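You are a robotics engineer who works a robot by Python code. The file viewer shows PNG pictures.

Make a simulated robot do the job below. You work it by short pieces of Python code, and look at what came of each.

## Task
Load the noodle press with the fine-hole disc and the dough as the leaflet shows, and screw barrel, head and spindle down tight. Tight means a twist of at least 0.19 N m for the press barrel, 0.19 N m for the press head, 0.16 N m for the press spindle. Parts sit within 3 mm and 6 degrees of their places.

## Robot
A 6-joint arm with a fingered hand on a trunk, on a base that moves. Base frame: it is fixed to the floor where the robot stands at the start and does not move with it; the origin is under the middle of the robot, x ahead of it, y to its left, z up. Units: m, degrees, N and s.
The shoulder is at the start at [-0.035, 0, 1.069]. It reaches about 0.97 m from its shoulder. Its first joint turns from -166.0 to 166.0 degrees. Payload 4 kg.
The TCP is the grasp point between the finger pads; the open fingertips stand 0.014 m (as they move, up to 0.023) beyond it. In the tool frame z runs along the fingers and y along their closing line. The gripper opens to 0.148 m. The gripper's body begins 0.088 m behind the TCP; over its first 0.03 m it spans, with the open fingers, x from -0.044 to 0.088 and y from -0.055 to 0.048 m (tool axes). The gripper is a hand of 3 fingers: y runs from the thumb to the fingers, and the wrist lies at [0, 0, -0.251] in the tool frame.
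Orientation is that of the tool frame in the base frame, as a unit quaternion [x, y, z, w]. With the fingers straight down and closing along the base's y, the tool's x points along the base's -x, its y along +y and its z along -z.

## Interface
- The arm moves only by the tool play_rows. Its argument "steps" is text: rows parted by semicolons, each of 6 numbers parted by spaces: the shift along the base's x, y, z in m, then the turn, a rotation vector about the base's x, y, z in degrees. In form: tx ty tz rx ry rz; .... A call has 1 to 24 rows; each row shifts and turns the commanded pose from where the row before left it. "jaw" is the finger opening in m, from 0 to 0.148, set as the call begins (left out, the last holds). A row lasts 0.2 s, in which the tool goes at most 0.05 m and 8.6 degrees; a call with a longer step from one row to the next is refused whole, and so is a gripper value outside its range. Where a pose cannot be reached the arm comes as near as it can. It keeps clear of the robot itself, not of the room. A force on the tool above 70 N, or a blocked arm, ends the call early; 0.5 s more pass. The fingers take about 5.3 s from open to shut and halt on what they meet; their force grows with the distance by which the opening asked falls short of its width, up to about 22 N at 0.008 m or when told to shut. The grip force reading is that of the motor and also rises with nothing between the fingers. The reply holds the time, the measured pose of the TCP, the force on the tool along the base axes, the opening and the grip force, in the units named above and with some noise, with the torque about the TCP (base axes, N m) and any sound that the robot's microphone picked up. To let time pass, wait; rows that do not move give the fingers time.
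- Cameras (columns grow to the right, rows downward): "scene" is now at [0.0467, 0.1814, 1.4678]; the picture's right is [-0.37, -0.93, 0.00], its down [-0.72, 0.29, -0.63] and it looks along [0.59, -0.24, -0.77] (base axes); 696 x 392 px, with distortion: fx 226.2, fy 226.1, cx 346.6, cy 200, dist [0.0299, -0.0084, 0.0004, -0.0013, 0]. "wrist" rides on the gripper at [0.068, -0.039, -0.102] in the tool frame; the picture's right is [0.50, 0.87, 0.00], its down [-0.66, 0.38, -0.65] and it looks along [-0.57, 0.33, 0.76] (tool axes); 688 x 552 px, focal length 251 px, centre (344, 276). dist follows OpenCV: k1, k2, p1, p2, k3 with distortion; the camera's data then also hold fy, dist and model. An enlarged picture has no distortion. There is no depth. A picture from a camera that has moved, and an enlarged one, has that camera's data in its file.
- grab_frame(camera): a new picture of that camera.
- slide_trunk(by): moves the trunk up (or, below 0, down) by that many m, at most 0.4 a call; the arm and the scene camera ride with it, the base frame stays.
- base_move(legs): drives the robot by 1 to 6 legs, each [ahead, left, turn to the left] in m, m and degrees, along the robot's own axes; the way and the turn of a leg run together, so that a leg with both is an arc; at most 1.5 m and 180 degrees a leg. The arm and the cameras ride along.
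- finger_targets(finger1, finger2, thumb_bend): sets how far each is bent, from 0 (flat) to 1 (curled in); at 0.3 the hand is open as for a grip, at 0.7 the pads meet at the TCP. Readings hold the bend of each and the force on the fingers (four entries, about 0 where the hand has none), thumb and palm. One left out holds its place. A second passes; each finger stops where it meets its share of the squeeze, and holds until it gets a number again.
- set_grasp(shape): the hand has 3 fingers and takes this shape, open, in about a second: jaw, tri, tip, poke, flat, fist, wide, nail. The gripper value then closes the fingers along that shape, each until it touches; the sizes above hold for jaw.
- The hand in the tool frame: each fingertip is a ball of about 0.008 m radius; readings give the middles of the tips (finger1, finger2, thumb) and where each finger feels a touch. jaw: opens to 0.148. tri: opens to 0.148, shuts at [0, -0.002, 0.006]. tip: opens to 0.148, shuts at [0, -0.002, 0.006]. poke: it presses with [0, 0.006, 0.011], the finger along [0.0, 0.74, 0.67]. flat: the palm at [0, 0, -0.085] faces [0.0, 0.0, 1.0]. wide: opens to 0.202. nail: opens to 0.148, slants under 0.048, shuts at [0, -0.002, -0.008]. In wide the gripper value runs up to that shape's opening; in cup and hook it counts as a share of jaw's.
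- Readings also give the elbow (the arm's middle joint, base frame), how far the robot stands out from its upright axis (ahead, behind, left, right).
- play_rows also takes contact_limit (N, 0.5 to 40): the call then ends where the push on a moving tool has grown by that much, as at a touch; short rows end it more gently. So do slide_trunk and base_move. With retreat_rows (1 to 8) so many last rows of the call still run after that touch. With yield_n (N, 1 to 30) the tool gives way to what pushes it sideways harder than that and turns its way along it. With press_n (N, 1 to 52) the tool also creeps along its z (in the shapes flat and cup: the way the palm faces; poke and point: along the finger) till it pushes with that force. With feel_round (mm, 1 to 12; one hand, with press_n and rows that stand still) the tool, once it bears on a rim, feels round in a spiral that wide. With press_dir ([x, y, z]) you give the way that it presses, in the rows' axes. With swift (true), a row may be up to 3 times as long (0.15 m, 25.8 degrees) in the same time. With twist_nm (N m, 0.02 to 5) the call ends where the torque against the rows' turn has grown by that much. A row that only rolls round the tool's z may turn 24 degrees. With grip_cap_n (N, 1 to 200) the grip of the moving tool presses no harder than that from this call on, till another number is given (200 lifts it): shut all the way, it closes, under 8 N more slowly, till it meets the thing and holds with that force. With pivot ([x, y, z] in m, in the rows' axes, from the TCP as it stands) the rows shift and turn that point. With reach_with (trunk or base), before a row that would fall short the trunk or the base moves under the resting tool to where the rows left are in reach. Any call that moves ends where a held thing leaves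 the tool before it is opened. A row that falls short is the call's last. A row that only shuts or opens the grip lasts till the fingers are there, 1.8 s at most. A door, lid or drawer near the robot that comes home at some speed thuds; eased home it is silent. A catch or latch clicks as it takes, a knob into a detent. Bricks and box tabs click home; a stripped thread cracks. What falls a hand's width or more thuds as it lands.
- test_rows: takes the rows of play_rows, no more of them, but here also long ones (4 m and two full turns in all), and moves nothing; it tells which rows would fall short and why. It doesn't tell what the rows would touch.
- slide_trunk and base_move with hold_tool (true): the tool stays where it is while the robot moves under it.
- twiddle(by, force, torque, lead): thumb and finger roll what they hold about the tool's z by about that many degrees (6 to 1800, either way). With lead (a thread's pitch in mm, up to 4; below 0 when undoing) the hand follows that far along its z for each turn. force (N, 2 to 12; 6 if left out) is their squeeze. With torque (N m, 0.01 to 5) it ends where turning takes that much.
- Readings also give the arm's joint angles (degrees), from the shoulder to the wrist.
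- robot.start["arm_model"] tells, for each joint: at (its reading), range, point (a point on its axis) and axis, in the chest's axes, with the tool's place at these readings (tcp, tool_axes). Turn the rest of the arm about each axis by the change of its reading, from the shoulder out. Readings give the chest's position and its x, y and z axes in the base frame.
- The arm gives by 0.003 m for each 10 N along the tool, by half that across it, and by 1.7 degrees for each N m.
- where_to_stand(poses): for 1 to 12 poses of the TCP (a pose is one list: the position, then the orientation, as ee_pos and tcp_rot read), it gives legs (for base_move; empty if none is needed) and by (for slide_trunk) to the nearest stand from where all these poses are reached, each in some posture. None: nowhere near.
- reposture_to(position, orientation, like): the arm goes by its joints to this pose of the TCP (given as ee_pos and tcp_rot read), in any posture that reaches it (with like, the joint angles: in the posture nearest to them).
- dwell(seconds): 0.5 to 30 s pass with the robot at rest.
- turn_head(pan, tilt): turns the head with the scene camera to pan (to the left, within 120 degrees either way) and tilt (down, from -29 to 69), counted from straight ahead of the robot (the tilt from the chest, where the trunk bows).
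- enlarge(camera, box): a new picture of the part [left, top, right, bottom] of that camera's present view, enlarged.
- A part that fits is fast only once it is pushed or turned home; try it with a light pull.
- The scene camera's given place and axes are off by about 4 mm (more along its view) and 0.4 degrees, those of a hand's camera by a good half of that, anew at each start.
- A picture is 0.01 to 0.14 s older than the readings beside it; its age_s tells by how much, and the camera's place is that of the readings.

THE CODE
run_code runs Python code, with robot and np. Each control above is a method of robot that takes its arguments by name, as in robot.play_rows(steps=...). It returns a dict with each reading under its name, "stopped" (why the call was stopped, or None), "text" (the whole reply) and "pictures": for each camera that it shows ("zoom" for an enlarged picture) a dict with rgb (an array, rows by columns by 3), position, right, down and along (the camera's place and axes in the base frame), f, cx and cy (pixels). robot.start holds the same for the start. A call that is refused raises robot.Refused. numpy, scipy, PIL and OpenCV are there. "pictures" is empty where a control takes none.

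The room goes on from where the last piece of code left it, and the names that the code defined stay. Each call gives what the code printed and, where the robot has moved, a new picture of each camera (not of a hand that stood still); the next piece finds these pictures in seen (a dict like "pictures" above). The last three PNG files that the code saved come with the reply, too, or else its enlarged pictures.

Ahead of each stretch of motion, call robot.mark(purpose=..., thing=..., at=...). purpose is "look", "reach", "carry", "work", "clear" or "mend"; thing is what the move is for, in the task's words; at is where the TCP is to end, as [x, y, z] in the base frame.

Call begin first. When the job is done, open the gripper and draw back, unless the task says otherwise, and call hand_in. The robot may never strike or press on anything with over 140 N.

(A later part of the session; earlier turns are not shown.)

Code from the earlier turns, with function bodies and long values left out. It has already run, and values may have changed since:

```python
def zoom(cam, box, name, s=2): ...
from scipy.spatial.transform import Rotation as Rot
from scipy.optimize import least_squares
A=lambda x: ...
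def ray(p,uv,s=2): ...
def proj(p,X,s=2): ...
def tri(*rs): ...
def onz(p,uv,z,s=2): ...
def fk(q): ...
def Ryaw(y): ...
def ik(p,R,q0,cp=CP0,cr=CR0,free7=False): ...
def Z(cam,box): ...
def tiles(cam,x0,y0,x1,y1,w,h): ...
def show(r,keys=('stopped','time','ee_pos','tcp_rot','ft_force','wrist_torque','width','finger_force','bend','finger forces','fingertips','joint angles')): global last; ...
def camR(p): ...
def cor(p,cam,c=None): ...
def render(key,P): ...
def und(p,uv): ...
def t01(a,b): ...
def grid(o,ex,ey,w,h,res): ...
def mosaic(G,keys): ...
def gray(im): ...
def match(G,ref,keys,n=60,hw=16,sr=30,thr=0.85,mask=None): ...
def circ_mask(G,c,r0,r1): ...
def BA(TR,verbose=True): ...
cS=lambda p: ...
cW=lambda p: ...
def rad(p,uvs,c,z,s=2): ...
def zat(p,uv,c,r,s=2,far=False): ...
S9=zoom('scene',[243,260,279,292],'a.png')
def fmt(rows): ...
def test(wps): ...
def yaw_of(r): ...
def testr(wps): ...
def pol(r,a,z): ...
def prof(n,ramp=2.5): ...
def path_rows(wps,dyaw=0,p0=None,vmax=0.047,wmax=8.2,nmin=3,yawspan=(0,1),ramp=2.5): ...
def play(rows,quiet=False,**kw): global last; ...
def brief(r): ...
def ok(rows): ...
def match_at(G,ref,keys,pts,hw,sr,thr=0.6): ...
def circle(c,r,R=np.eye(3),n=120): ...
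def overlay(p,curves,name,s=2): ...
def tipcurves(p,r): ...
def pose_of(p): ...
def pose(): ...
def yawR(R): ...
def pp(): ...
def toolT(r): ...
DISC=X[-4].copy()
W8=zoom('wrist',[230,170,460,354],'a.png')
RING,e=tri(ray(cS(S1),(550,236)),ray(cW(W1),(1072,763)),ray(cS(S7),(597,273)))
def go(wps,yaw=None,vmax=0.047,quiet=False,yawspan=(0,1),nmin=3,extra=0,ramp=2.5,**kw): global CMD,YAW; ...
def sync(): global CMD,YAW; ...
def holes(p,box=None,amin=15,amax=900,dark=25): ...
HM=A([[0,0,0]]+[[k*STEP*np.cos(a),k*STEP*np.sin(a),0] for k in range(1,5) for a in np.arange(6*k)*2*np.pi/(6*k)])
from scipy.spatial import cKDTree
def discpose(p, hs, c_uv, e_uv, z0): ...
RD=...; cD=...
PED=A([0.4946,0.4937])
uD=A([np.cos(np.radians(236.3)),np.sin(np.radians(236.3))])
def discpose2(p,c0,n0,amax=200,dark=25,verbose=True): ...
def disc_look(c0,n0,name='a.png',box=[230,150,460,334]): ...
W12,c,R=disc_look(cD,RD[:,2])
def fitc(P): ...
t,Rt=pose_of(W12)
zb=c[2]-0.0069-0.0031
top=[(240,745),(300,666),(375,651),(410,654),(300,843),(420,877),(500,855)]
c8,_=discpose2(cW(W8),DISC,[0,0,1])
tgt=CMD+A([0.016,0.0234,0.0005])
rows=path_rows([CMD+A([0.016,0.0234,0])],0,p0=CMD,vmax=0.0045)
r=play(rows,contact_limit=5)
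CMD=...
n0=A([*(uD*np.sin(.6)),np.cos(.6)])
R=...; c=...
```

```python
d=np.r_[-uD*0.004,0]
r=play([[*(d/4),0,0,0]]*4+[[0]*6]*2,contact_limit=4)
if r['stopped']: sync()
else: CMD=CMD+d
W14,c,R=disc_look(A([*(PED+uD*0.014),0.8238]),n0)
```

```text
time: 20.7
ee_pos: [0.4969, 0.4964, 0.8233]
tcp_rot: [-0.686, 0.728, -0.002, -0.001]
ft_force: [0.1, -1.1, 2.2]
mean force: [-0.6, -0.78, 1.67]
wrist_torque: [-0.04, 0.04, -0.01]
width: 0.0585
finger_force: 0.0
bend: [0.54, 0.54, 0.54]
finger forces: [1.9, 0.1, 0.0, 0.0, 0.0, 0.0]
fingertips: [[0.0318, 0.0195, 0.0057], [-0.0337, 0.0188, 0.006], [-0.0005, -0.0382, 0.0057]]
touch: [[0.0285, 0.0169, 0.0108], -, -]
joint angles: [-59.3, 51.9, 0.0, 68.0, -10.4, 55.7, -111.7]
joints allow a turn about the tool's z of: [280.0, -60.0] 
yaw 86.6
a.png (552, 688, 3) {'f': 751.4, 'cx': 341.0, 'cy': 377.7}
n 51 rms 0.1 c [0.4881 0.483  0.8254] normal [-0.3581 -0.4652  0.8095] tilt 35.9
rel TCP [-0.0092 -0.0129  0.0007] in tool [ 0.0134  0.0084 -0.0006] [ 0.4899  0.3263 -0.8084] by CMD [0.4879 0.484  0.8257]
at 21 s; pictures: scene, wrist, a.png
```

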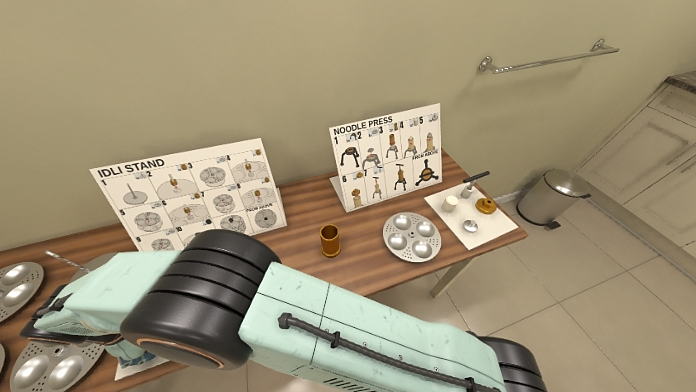

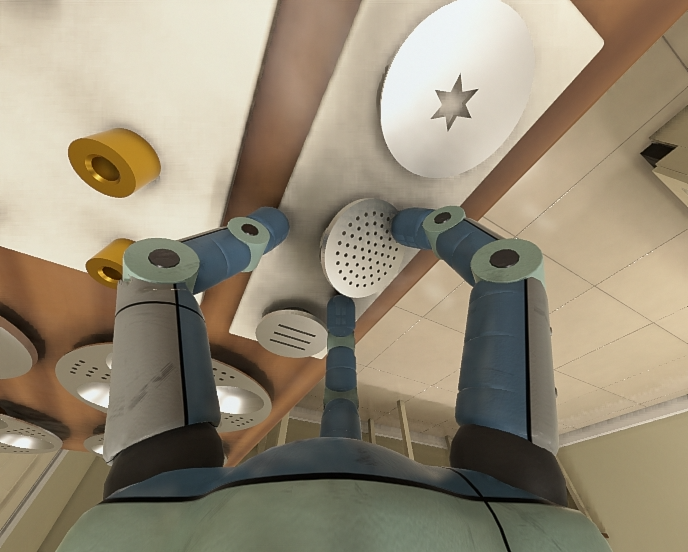

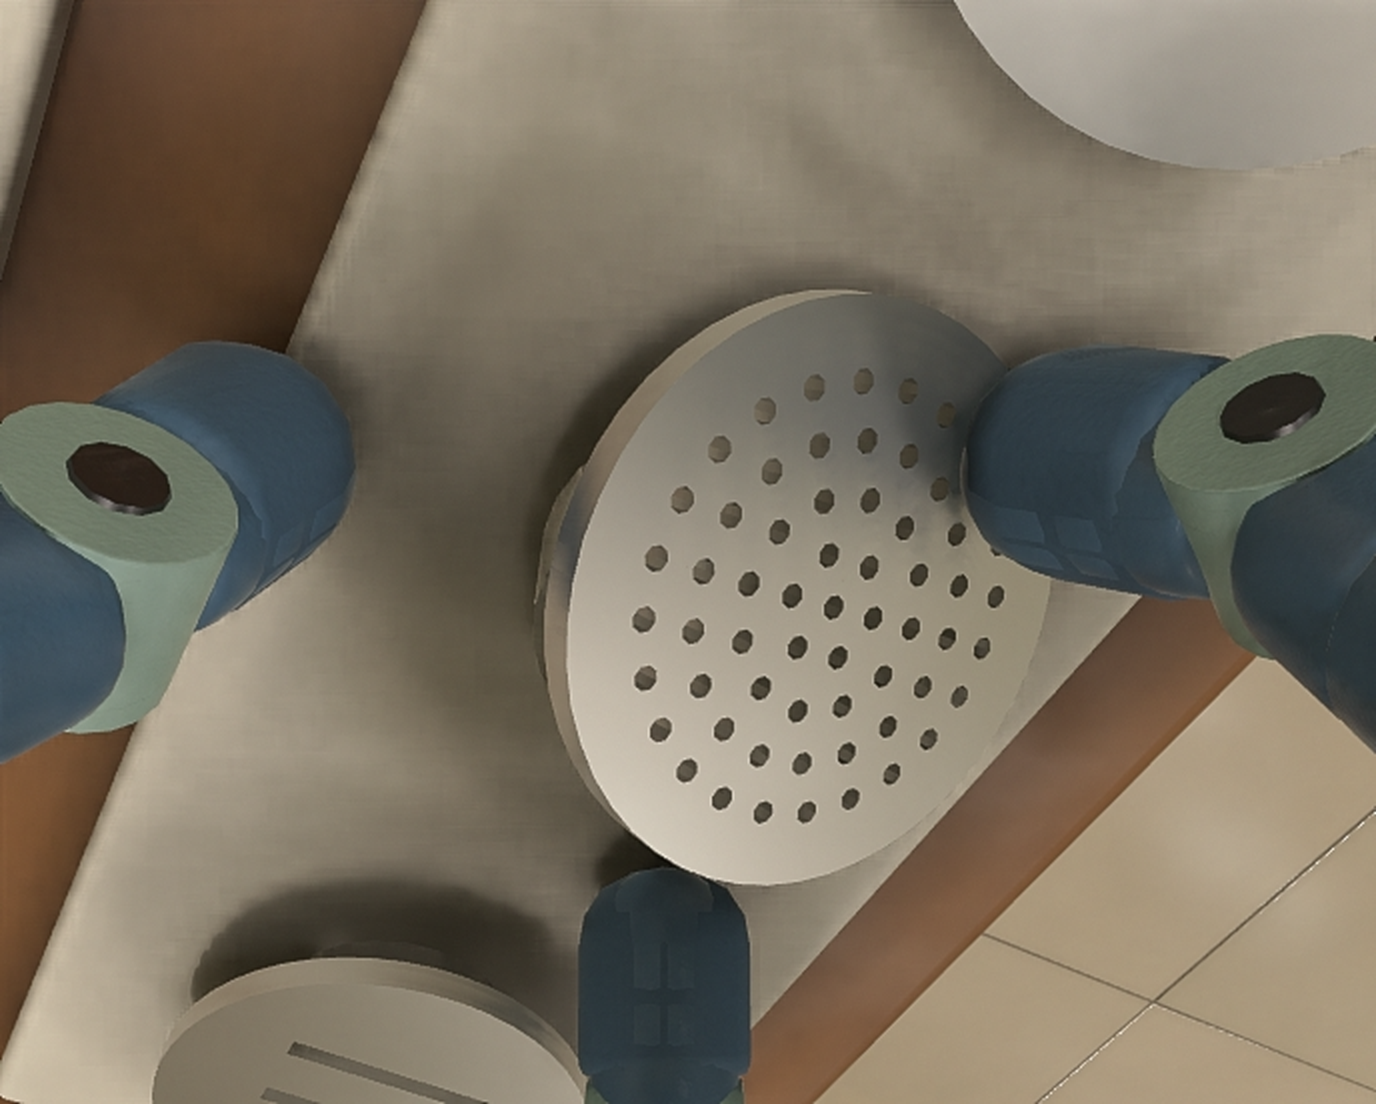

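```python
rows=np.zeros((8,6));rows[:,2]=[0.001,0.0015,0.002,0.0025,0.0025,0.0025,0.0025,0.002];rows[1:3,:2]=uD*0.0005
r=play(rows);CMD=CMD+rows[:,:3].sum(0)
W15=zoom('wrist',[230,150,460,334],'a.png')
try: W15,c,R=disc_look(A([*(PED+uD*0.010),0.8245]),[0,0,1])
except Exception as ex: print(ex)
```

```text
time: 22.6
ee_pos: [0.4948, 0.4967, 0.8393]
tcp_rot: [-0.686, 0.728, -0.001, -0.001]
ft_force: [0.5, -0.6, -0.1]
wrist_torque: [-0.03, -0.01, 0.05]
width: 0.0592
finger_force: 0.0
bend: [0.54, 0.54, 0.54]
finger forces: [0.0, 0.0, 0.1, 0.1, 0.0, 0.0]
fingertips: [[0.0338, 0.0191, 0.0059], [-0.0337, 0.0188, 0.006], [-0.0005, -0.0382, 0.0057]]
joint angles: [-59.5, 50.5, 0.0, 68.0, -10.3, 56.9, -111.8]
joints allow a turn about the tool's z of: [280.0, -60.0] 
yaw 86.6
a.png (552, 688, 3) {'f': 751.4, 'cx': 341.0, 'cy': 377.7}
a.png (552, 688, 3) {'f': 751.4, 'cx': 341.0, 'cy': 377.7}
n 59 rms 0.11 c [0.4899 0.4846 0.8246] normal [0.0002 0.0009 1.    ] tilt 0.1
rel TCP [-0.0078 -0.0096 -0.0162] in tool [0.01   0.0073 0.0162] [ 0.0026 -0.0033 -1.    ] by CMD [0.4887 0.4864 0.8254]
at 23 s; pictures: scene, wrist, a.png
```

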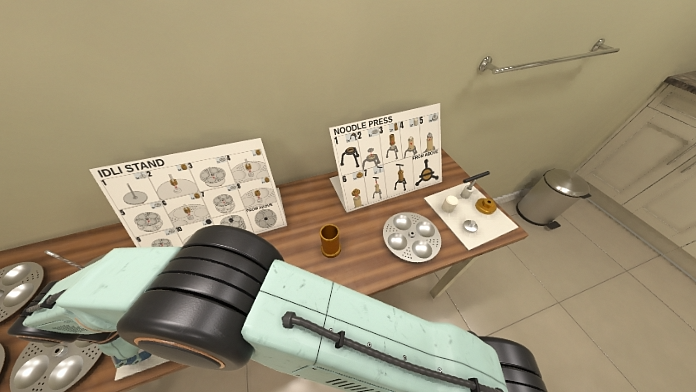

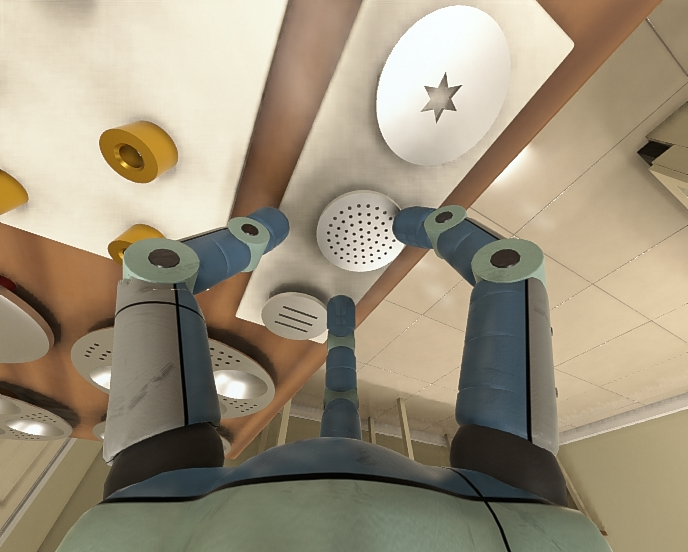

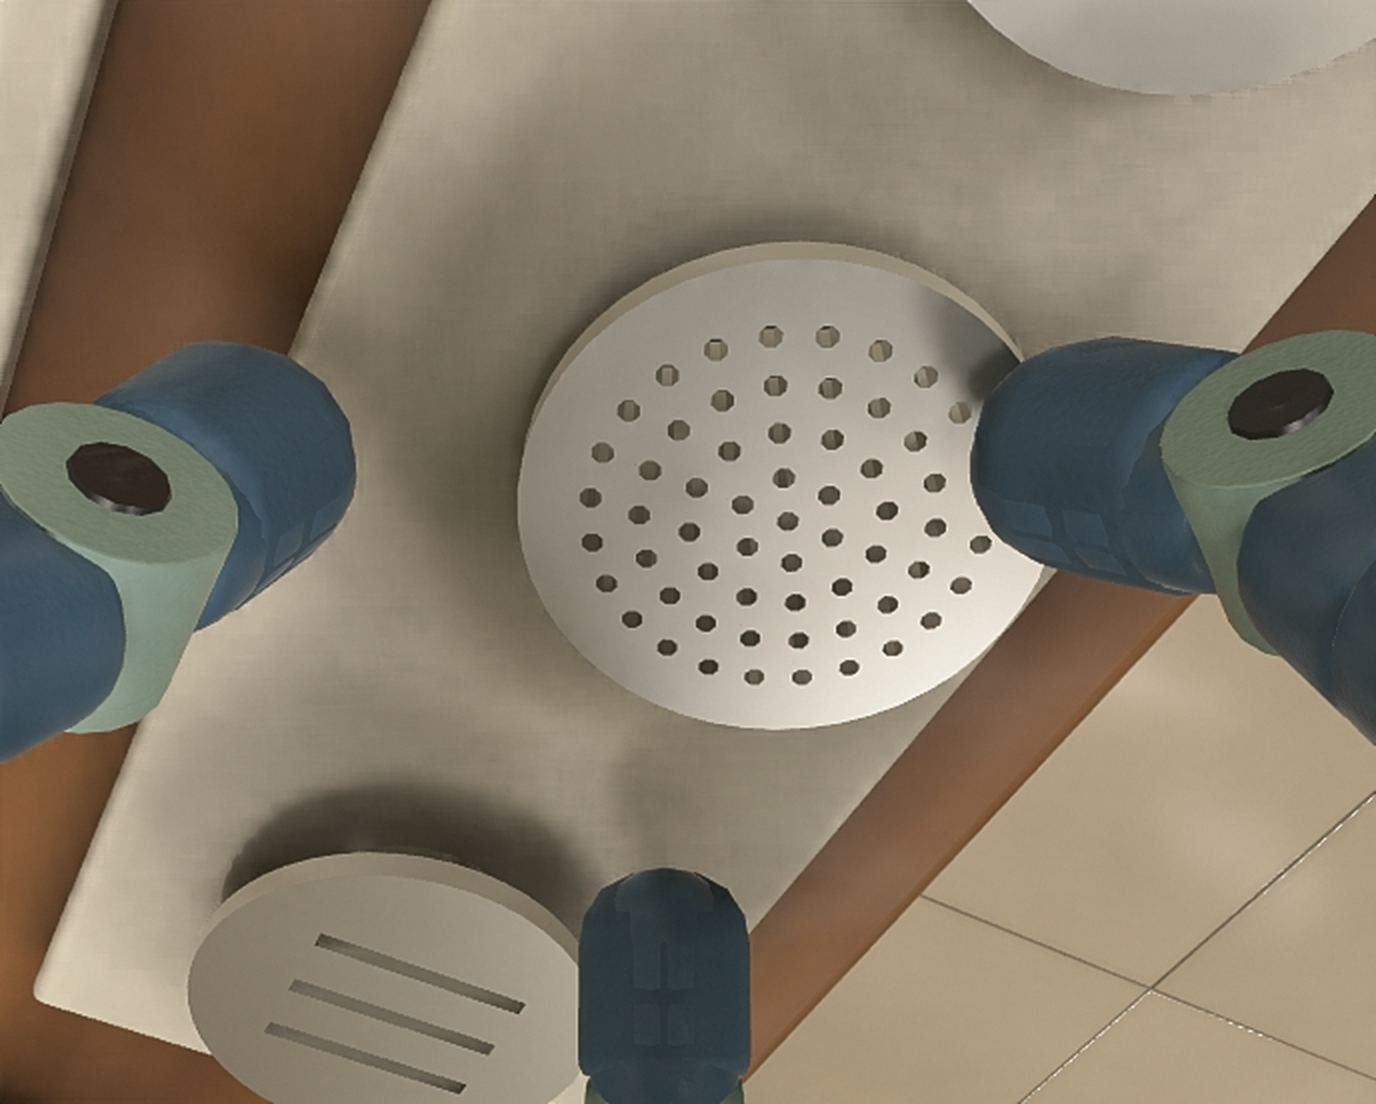

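```python
d=Ryaw(86.5)@A([0.0117,0.0063,0.0115]);print(d)
tgt=CMD+d
robot.mark(purpose='reach',thing='fine-hole disc',at=tgt.tolist())
go([CMD+A([d[0]*0.85,d[1]*0.85,-0.002]),tgt],vmax=0.007,jaw=0.056)
W16,c,R=disc_look(c,[0,0,1])
```

```text
[-0.007  -0.0113 -0.0115]
time: 24.1
ee_pos: [0.4904, 0.4835, 0.8289]
tcp_rot: [-0.686, 0.728, -0.002, 0.0]
ft_force: [0.1, -0.4, 0.2]
wrist_torque: [-0.01, -0.01, 0.0]
width: 0.0555
finger_force: 0.1
bend: [0.55, 0.55, 0.55]
finger forces: [0.1, 0.1, 0.1, 0.1, 0.0, 0.1]
fingertips: [[0.0307, 0.0186, 0.0055], [-0.0306, 0.0179, 0.0063], [0.0003, -0.036, 0.0066]]
joint angles: [-59.3, 49.3, 0.0, 72.6, -10.7, 53.6, -111.2]
joints allow a turn about the tool's z of: [280.0, -60.0] 
yaw 86.6
a.png (552, 688, 3) {'f': 751.4, 'cx': 341.0, 'cy': 377.7}
n 61 rms 0.1 c [0.4887 0.4855 0.8235] normal [0.0013 0.0013 1.    ] tilt 0.1
rel TCP [-0.001   0.0025 -0.0053] in tool [-0.0025  0.0012  0.0053] [ 0.0024 -0.0037 -1.    ] by CMD [0.4885 0.4873 0.8248]
at 24 s; pictures: scene, wrist, a.png
```

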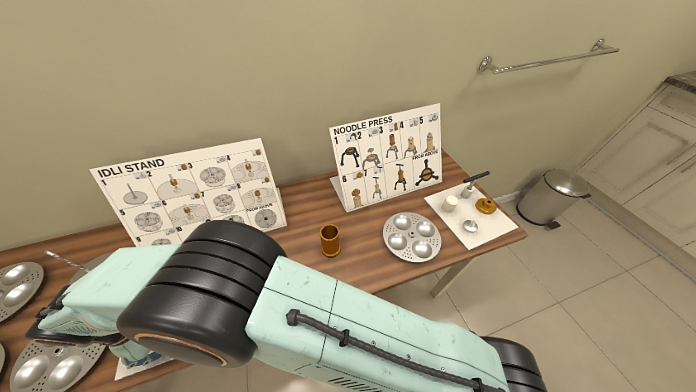

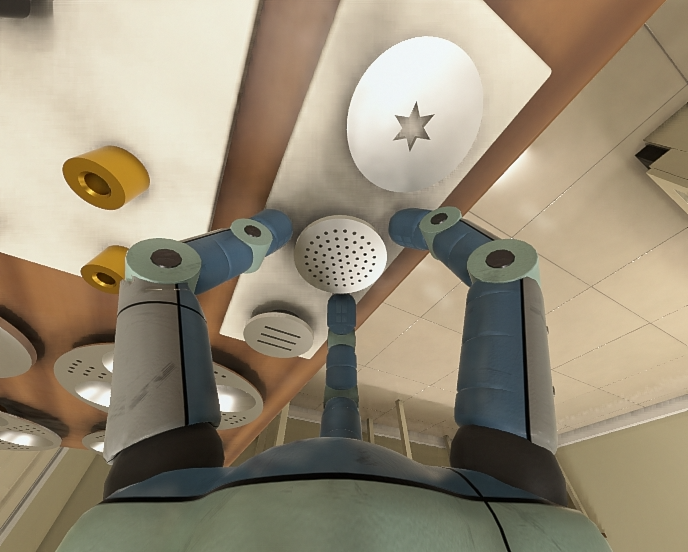

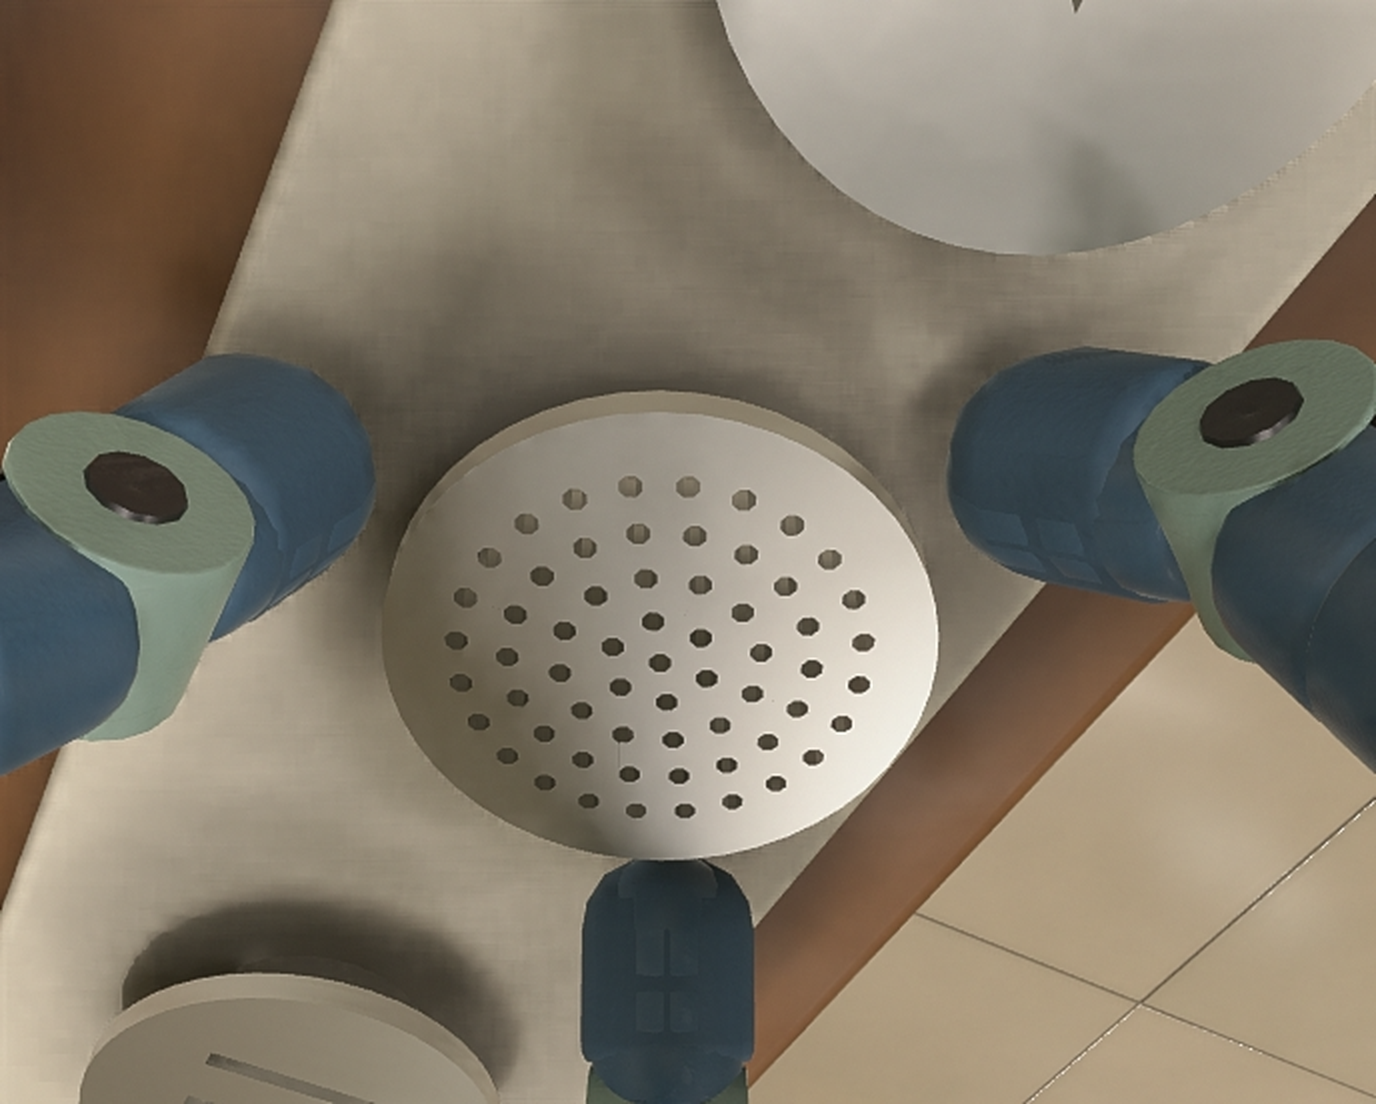

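```python
d=Ryaw(86.5)@A([-0.0006,0.0002,0.0006])
r=play([[*d,0,0,0]]+[[0]*6]*3,jaw=0.0445,grip_cap_n=2.5);CMD=CMD+d
W17,c,R=disc_look(c,[0,0,1])
```

```text
time: 25.3
ee_pos: [0.4886, 0.4855, 0.8284]
tcp_rot: [-0.686, 0.728, -0.001, -0.001]
ft_force: [-0.8, 0.1, 0.7]
mean force: [0.03, -0.31, -0.05]
wrist_torque: [0.0, 0.01, -0.03]
width: 0.0463
finger_force: 2.4
bend: [0.58, 0.58, 0.57]
finger forces: [2.1, 2.2, 0.0, 0.1, 2.0, 0.0]
fingertips: [[0.026, 0.0149, 0.0059], [-0.0253, 0.0152, 0.0057], [-0.0013, -0.031, 0.0059]]
touch: [[0.0202, 0.0115, 0.0056], [-0.021, 0.0127, 0.0055], [0.0007, -0.0248, 0.0059]]
joint angles: [-59.4, 49.4, 0.0, 72.3, -10.7, 53.7, -111.1]
joints allow a turn about the tool's z of: [280.0, -60.0] 
yaw 86.6
a.png (552, 688, 3) {'f': 751.4, 'cx': 341.0, 'cy': 377.7}
n 60 rms 0.11 c [0.4904 0.4876 0.8236] normal [ 0.004  -0.0001  1.    ] tilt 0.2
rel TCP [-0.0006  0.0022 -0.005 ] in tool [-0.0022  0.0008  0.005 ] [ 0.0037 -0.0076 -1.    ] by CMD [0.4888 0.4876 0.8245]
at 25 s; pictures: scene, wrist, a.png
```

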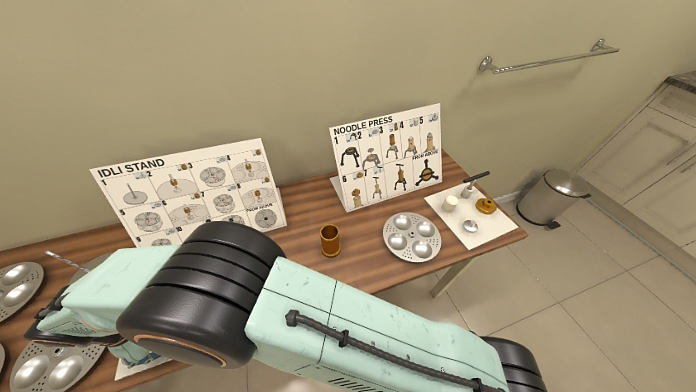

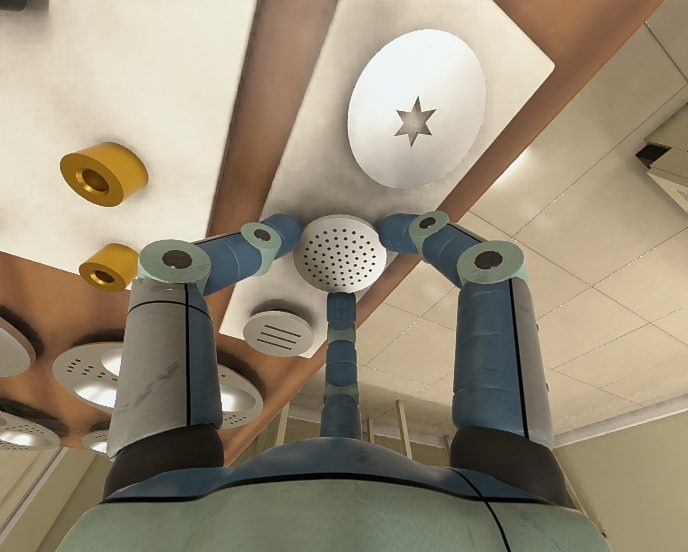

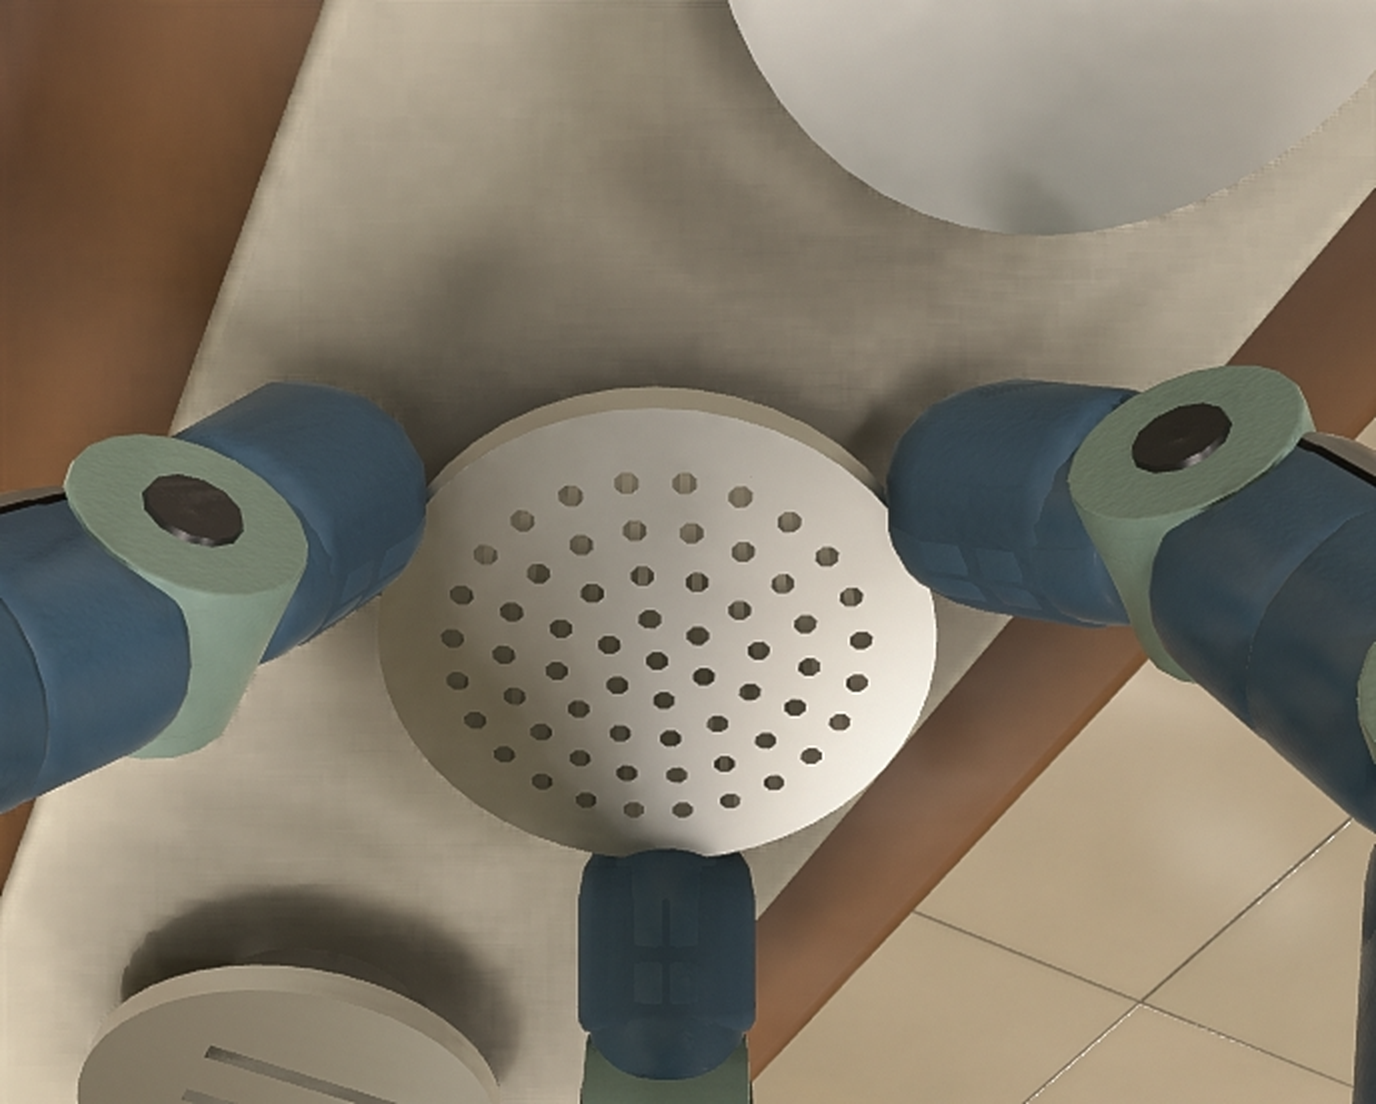

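```python
robot.mark(purpose='carry',thing='fine-hole disc',at=[0.5255,0.252,0.932])
go([CMD+A([0.002,0.002,0.006])],vmax=0.003,nmin=4)
W18,c,R=disc_look(c+A([0.002,0.002,0.006]),[0,0,1])
```

```text
time: 26.4
ee_pos: [0.4903, 0.4873, 0.8347]
tcp_rot: [-0.686, 0.728, -0.001, -0.001]
ft_force: [-0.1, -0.2, 1.1]
wrist_torque: [-0.01, 0.0, 0.0]
width: 0.0463
finger_force: 2.3
bend: [0.58, 0.58, 0.57]
finger forces: [2.2, 2.1, 0.0, 0.1, 2.1, 0.1]
fingertips: [[0.026, 0.0149, 0.0059], [-0.0253, 0.0152, 0.0057], [-0.0013, -0.031, 0.0059]]
touch: [[0.0215, 0.0122, 0.0052], [-0.0206, 0.0116, 0.0063], [-0.0002, -0.0252, 0.0056]]
joint angles: [-59.4, 49.2, 0.0, 71.5, -10.6, 54.8, -111.3]
joints allow a turn about the tool's z of: [280.0, -60.0] 
yaw 86.6
a.png (552, 688, 3) {'f': 751.4, 'cx': 341.0, 'cy': 377.7}
n 54 rms 0.2 c [0.4915 0.4893 0.83  ] normal [0.005  0.0024 1.    ] tilt 0.3
rel TCP [-0.0006  0.0023 -0.0051] in tool [-0.0022  0.0008  0.005 ] [ 0.0018 -0.0079 -1.    ] by CMD [0.4907 0.4897 0.8304]
at 26 s; pictures: scene, wrist, a.png
```

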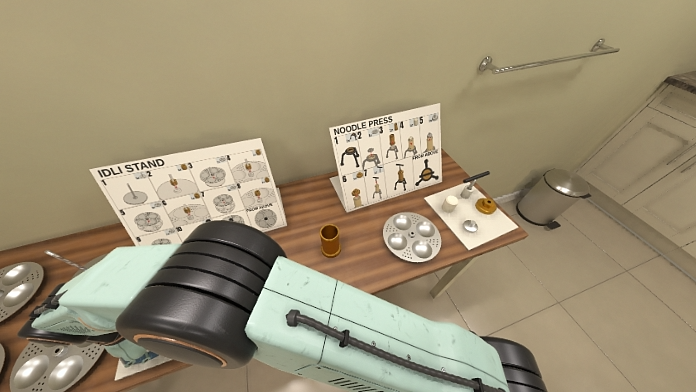

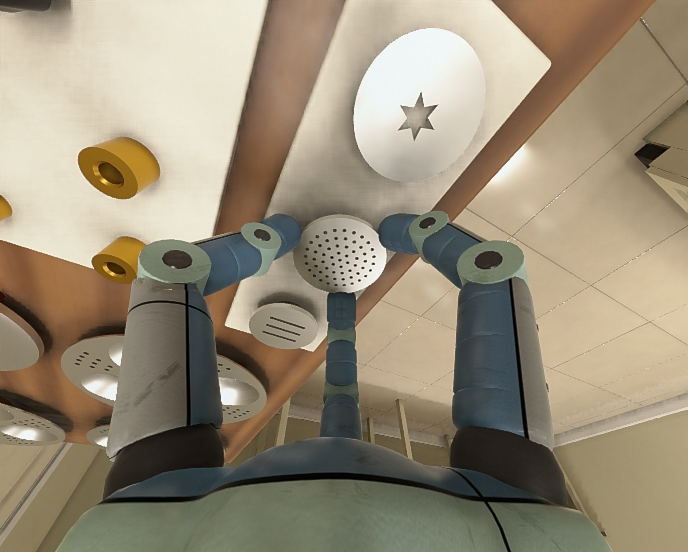

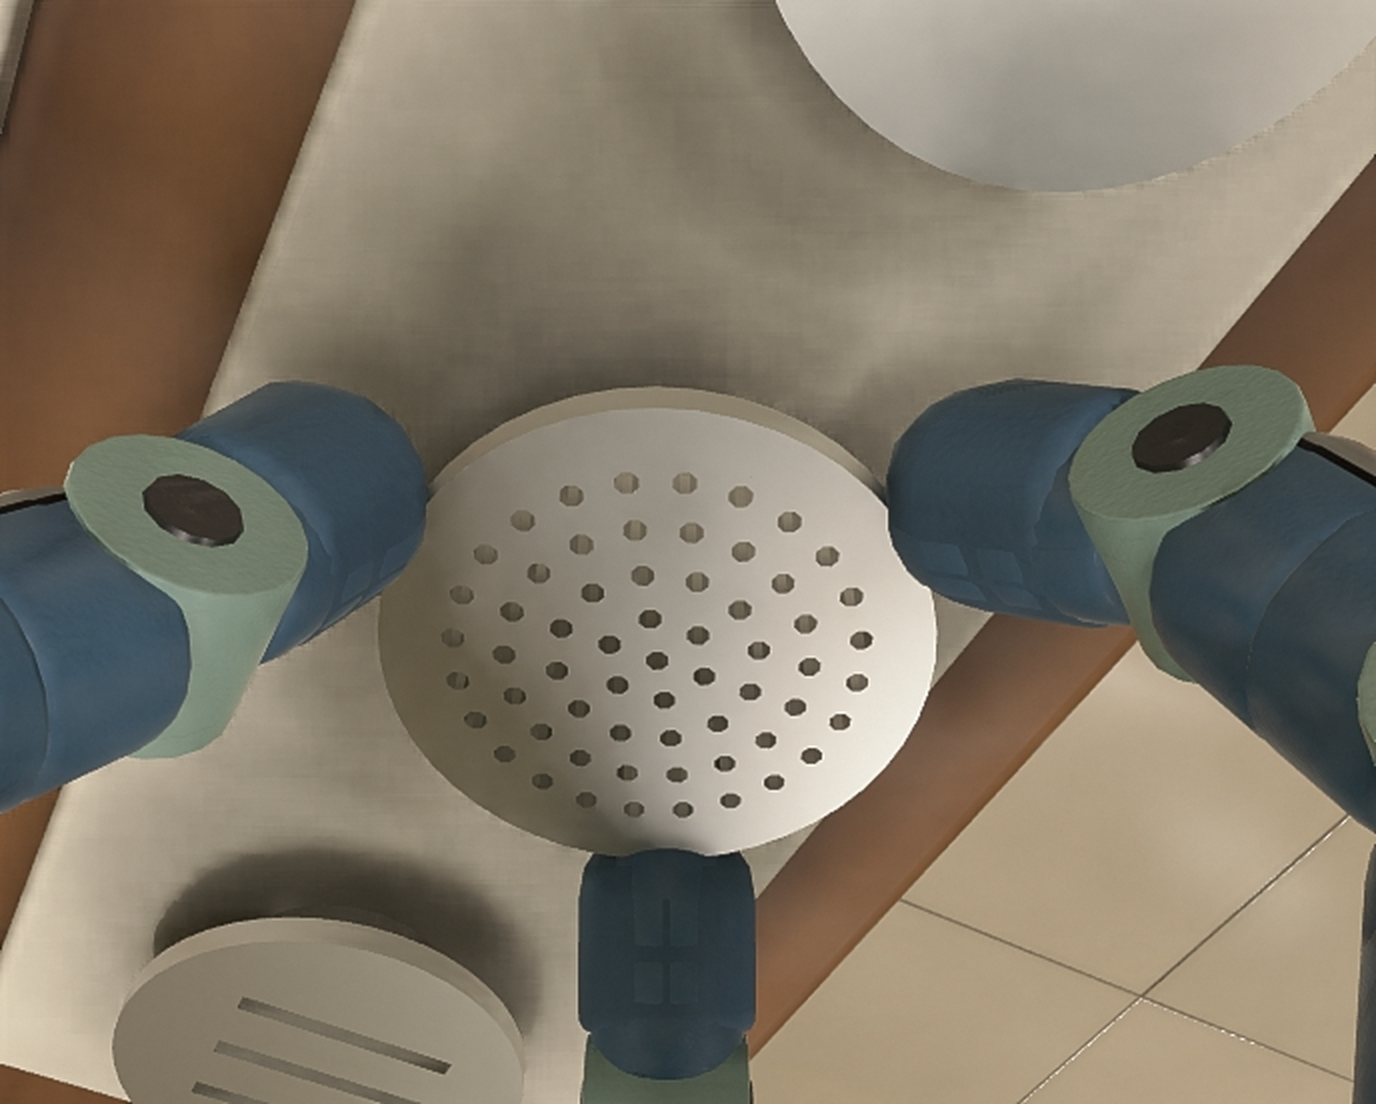

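```python
go([[0.494,0.485,0.875],[0.506,0.42,0.948],[0.523,0.275,0.954],[0.525,0.2503,0.9425]],vmax=0.028,ramp=3.5)
t,Rt=pp()
W19,c,R=disc_look(t+A([-0.0006,0.0023,-0.005]),[0,0,1],box=[230,140,460,324])
S11=zoom('scene',[225,250,315,325],'b.png')
```

```text
time: 29.8
ee_pos: [0.524, 0.2507, 0.9418]
tcp_rot: [-0.686, 0.727, -0.001, -0.001]
ft_force: [0.4, -0.3, 0.1]
wrist_torque: [0.0, 0.0, 0.01]
width: 0.0465
finger_force: 2.9
bend: [0.58, 0.58, 0.57]
finger forces: [2.4, 2.0, 0.0, 0.0, 2.3, 0.0]
fingertips: [[0.0265, 0.0153, 0.0071], [-0.026, 0.0159, 0.0063], [-0.0013, -0.031, 0.0059]]
touch: [[0.021, 0.0107, 0.0058], [-0.0206, 0.012, 0.0051], [-0.0002, -0.0249, 0.0059]]
joint angles: [-42.1, 16.5, 0.0, 108.2, -9.0, 48.2, -128.9]
joints allow a turn about the tool's z of: [300.0, -40.0] 
yaw 86.7
TCP [0.5248 0.2492 0.9421] yaw 86.6 axis deg [ 0.16 -0.08]
a.png (552, 688, 3) {'f': 751.4, 'cx': 341.0, 'cy': 407.6}
n 58 rms 0.12 c [0.5243 0.2514 0.9372] normal [ 0.0017 -0.0015  1.    ] tilt 0.1
rel TCP [-0.0006  0.0022 -0.0049] in tool [-0.0021  0.0007  0.0049] [ 0.0025 -0.0046 -1.    ] by CMD [0.5244 0.2525 0.9376]
b.png (390, 696, 3) {'f': 1185.0, 'cx': 744.5, 'cy': -259.3}
at 30 s; pictures: scene, wrist, a.png, b.png
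```

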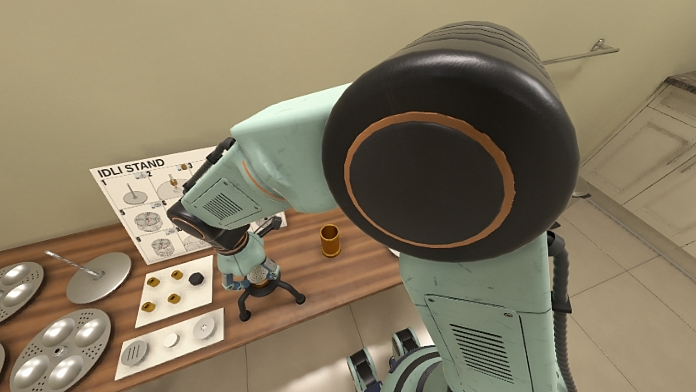

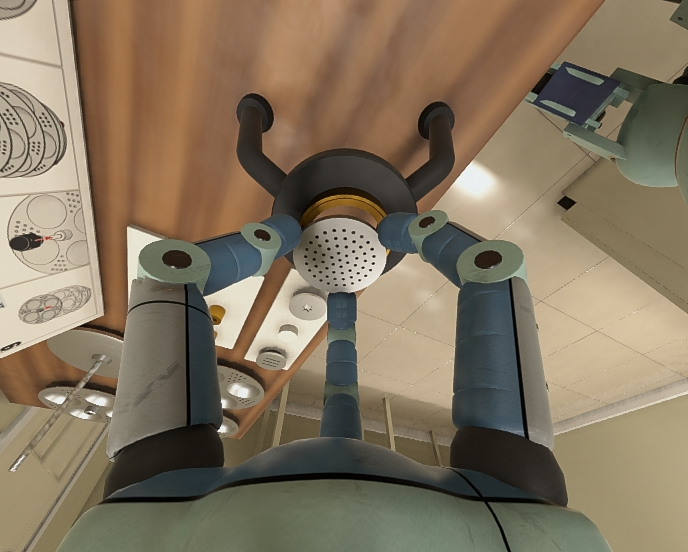

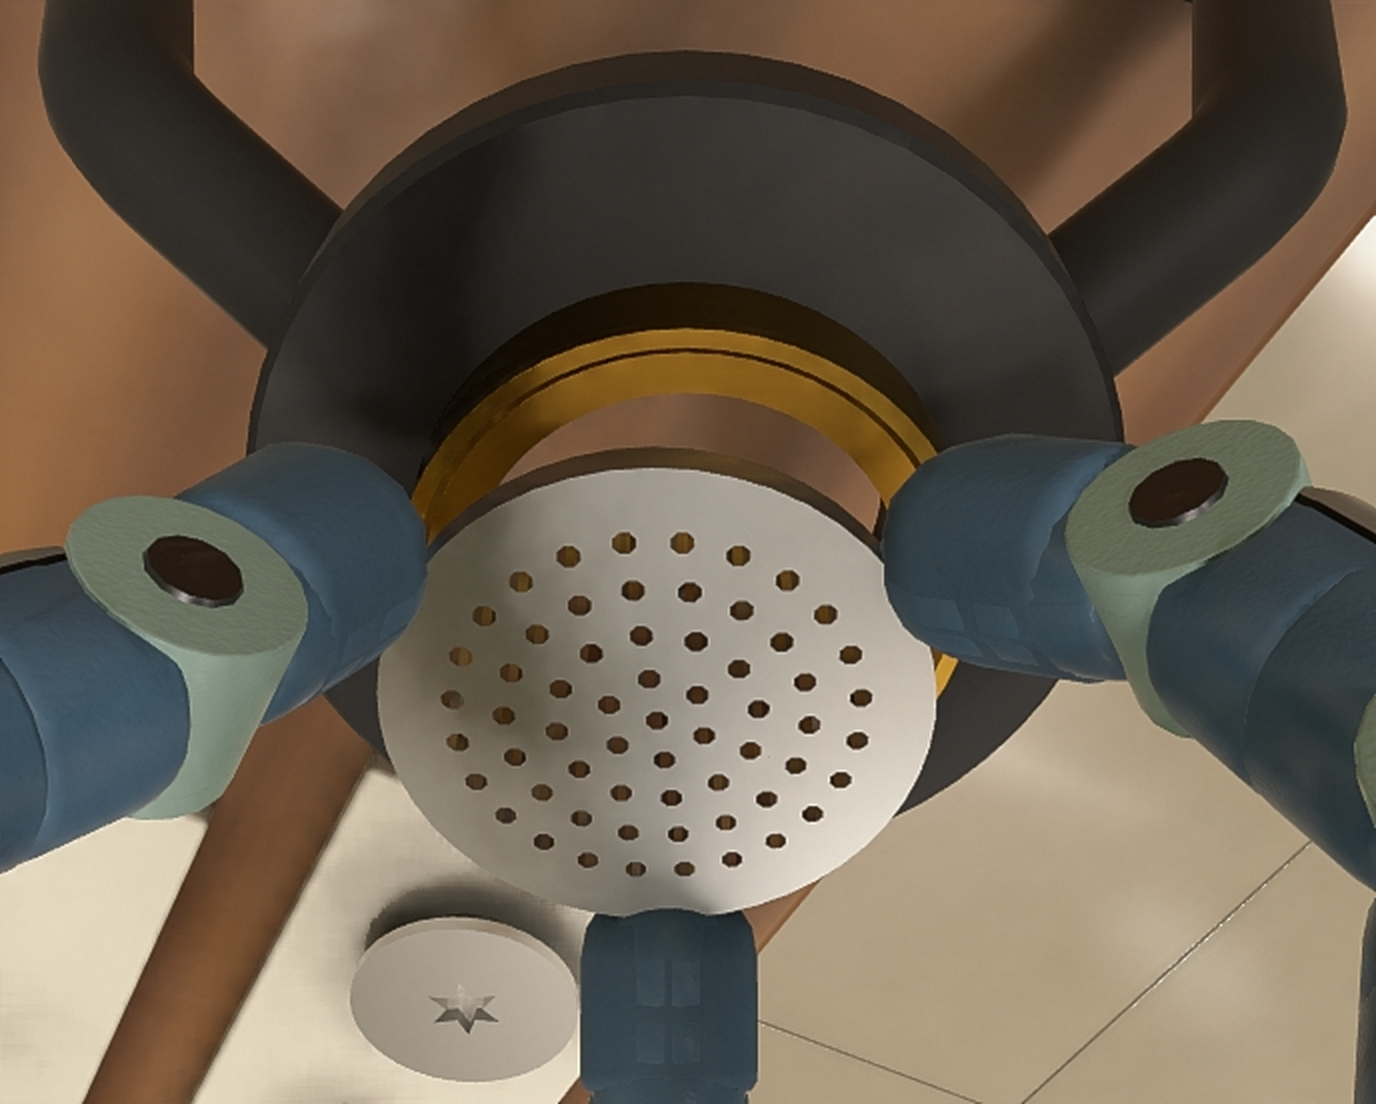

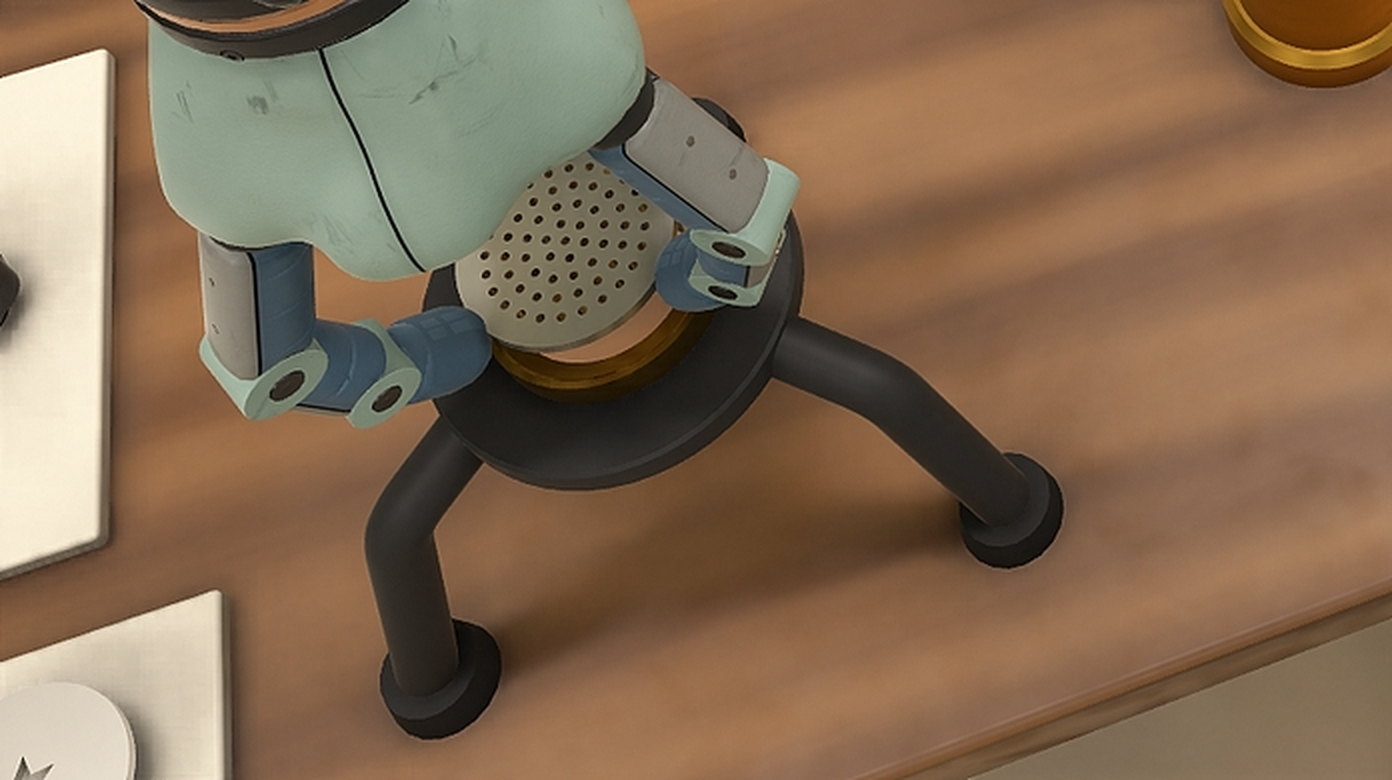

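```python
from scipy.ndimage import map_coordinates, gaussian_filter
def edgepts(p,C,sr=2.5,chan=None,minstr=3):
    im=gaussian_filter(p['rgb'].astype(float),(0.7,0.7,0));uv=proj(p,C,1)
    tg=np.gradient(uv,axis=0);n=np.c_[tg[:,1],-tg[:,0]];n/=np.linalg.norm(n,axis=1,keepdims=True)
    s=np.arange(-sr,sr+.01,0.1);Q=uv[:,None]+n[:,None]*s[None,:,None]
    V=np.stack([map_coordinates(im[...,k],[Q[...,1],Q[...,0]],order=3,mode='nearest') for k in range(3)],-1)
    g=np.linalg.norm(np.gradient(V,0.1,axis=1),axis=-1);i=g.argmax(1)
    k=(i>1)&(i<len(s)-2)&(g.max(1)>minstr)
    return Q[np.arange(len(uv)),i][k]
def arc(c,r,a0,a1,n=60):
    a=np.radians(np.linspace(a0,a1,n));return A(c)+r*np.c_[np.cos(a),np.sin(a),0*a]
def onzs(p,U,z):
    U=A(U);D=A(p['along'])+np.outer((U[:,0]-p['cx'])/p['f'],p['right'])+np.outer((U[:,1]-p['cy'])/p['f'],p['down'])
    return p['position']+D*((z-p['position'][2])/D[:,2])[:,None]
def fit3(obs,x0,fix=None):
    fix=fix or {};fr=[i for i in range(4) if i not in fix]
    def full(y):
        x=np.zeros(4);x[fr]=y
        for i,v in fix.items(): x[i]=v
        return x
    def f(y):
        x=full(y);return 1000*np.concatenate([np.linalg.norm(onzs(p,U,x[2])[:,:2]-x[:2],axis=1)-x[3] for p,U in obs])
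    s=least_squares(f,A(x0)[fr],loss='soft_l1',f_scale=0.1,x_scale=0.001);return full(s.x),round(float(np.median(abs(s.fun))),3)
h2=lambda L:(A(L)+.5)/2-.5
def refine(views,x,fix=None,srs=(3,2,1.5)):
    for sr in srs:
        obs=[(p,np.vstack([edgepts(p,arc(x[:3],x[3],a0,a1),sr) for a0,a1 in arcs])) for p,arcs in views]
        x,e=fit3(obs,x,fix)
    return x,e
print(S9['position'],S11['position'],S9['along'],S11['along'])
S9b=dict(S9);S9b.update({k:S11[k] for k in ('position','right','down','along')})
x,e=fit3([(cS(S9b),h2([(745,127),(403,460),(620,662),(963,330)])),(cW(W19),h2([(688,328),(540,364),(440,452),(840,362),(935,448),(950,672)]))],[*RING,.0277]);print(x,e)
xr,e=refine([(cS(S9b),[(0,360)]),(cW(W19),[(240,355)])],x);print('ring',xr,e)
cs,Rs=discpose2(cS(S11),c,[0,0,1],amax=60) if False else (None,None)
x,e=refine([(cS(S11),[(135,225)]),(cW(W19),[(10,100),(135,220),(255,340)])],np.r_[c,.0244],srs=(4,3,1.5));print('disc edges',x,e)
hs=holes(S11,amin=5,amax=60,dark=18);uv=proj(cS(S11),c,1);h=hs[np.argsort(np.linalg.norm(hs-uv,axis=1))[:3]];print(uv*2,h*2)
cd,e=tri(ray(cS(S11),h[0],1),ray(cW(W19),proj(cW(W19),c,1),1));print('disc',cd,e)
print('ring-disc',xr[:3]-cd)
overlay(cW(W19),[circle(xr[:3],xr[3]),circle(x[:3],x[3])],'a.png');overlay(cS(S11),[circle(xr[:3],xr[3]),circle(x[:3],x[3]),circle(cd,0.002)],'b.png')
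```

```text
[0.2471 0.1313 1.4678] [0.2469 0.1313 1.4678] [ 0.5885 -0.2353 -0.7735] [ 0.5889 -0.2354 -0.7732]
[0.523  0.2488 0.9226 0.0275] 0.317
ring [0.523  0.2487 0.9229 0.0277] 0.074
disc edges [0.5241 0.2515 0.937  0.0245] 0.038
[566.8829 244.9944] [[564.5    240.1   ]
 [568.4211 257.2632]
 [583.6667 241.4444]]
disc [0.5248 0.2511 0.9383] [0.0004, 0.0004]
ring-disc [-0.0018 -0.0024 -0.0155]
at 30 s; pictures: a.png, b.png
```

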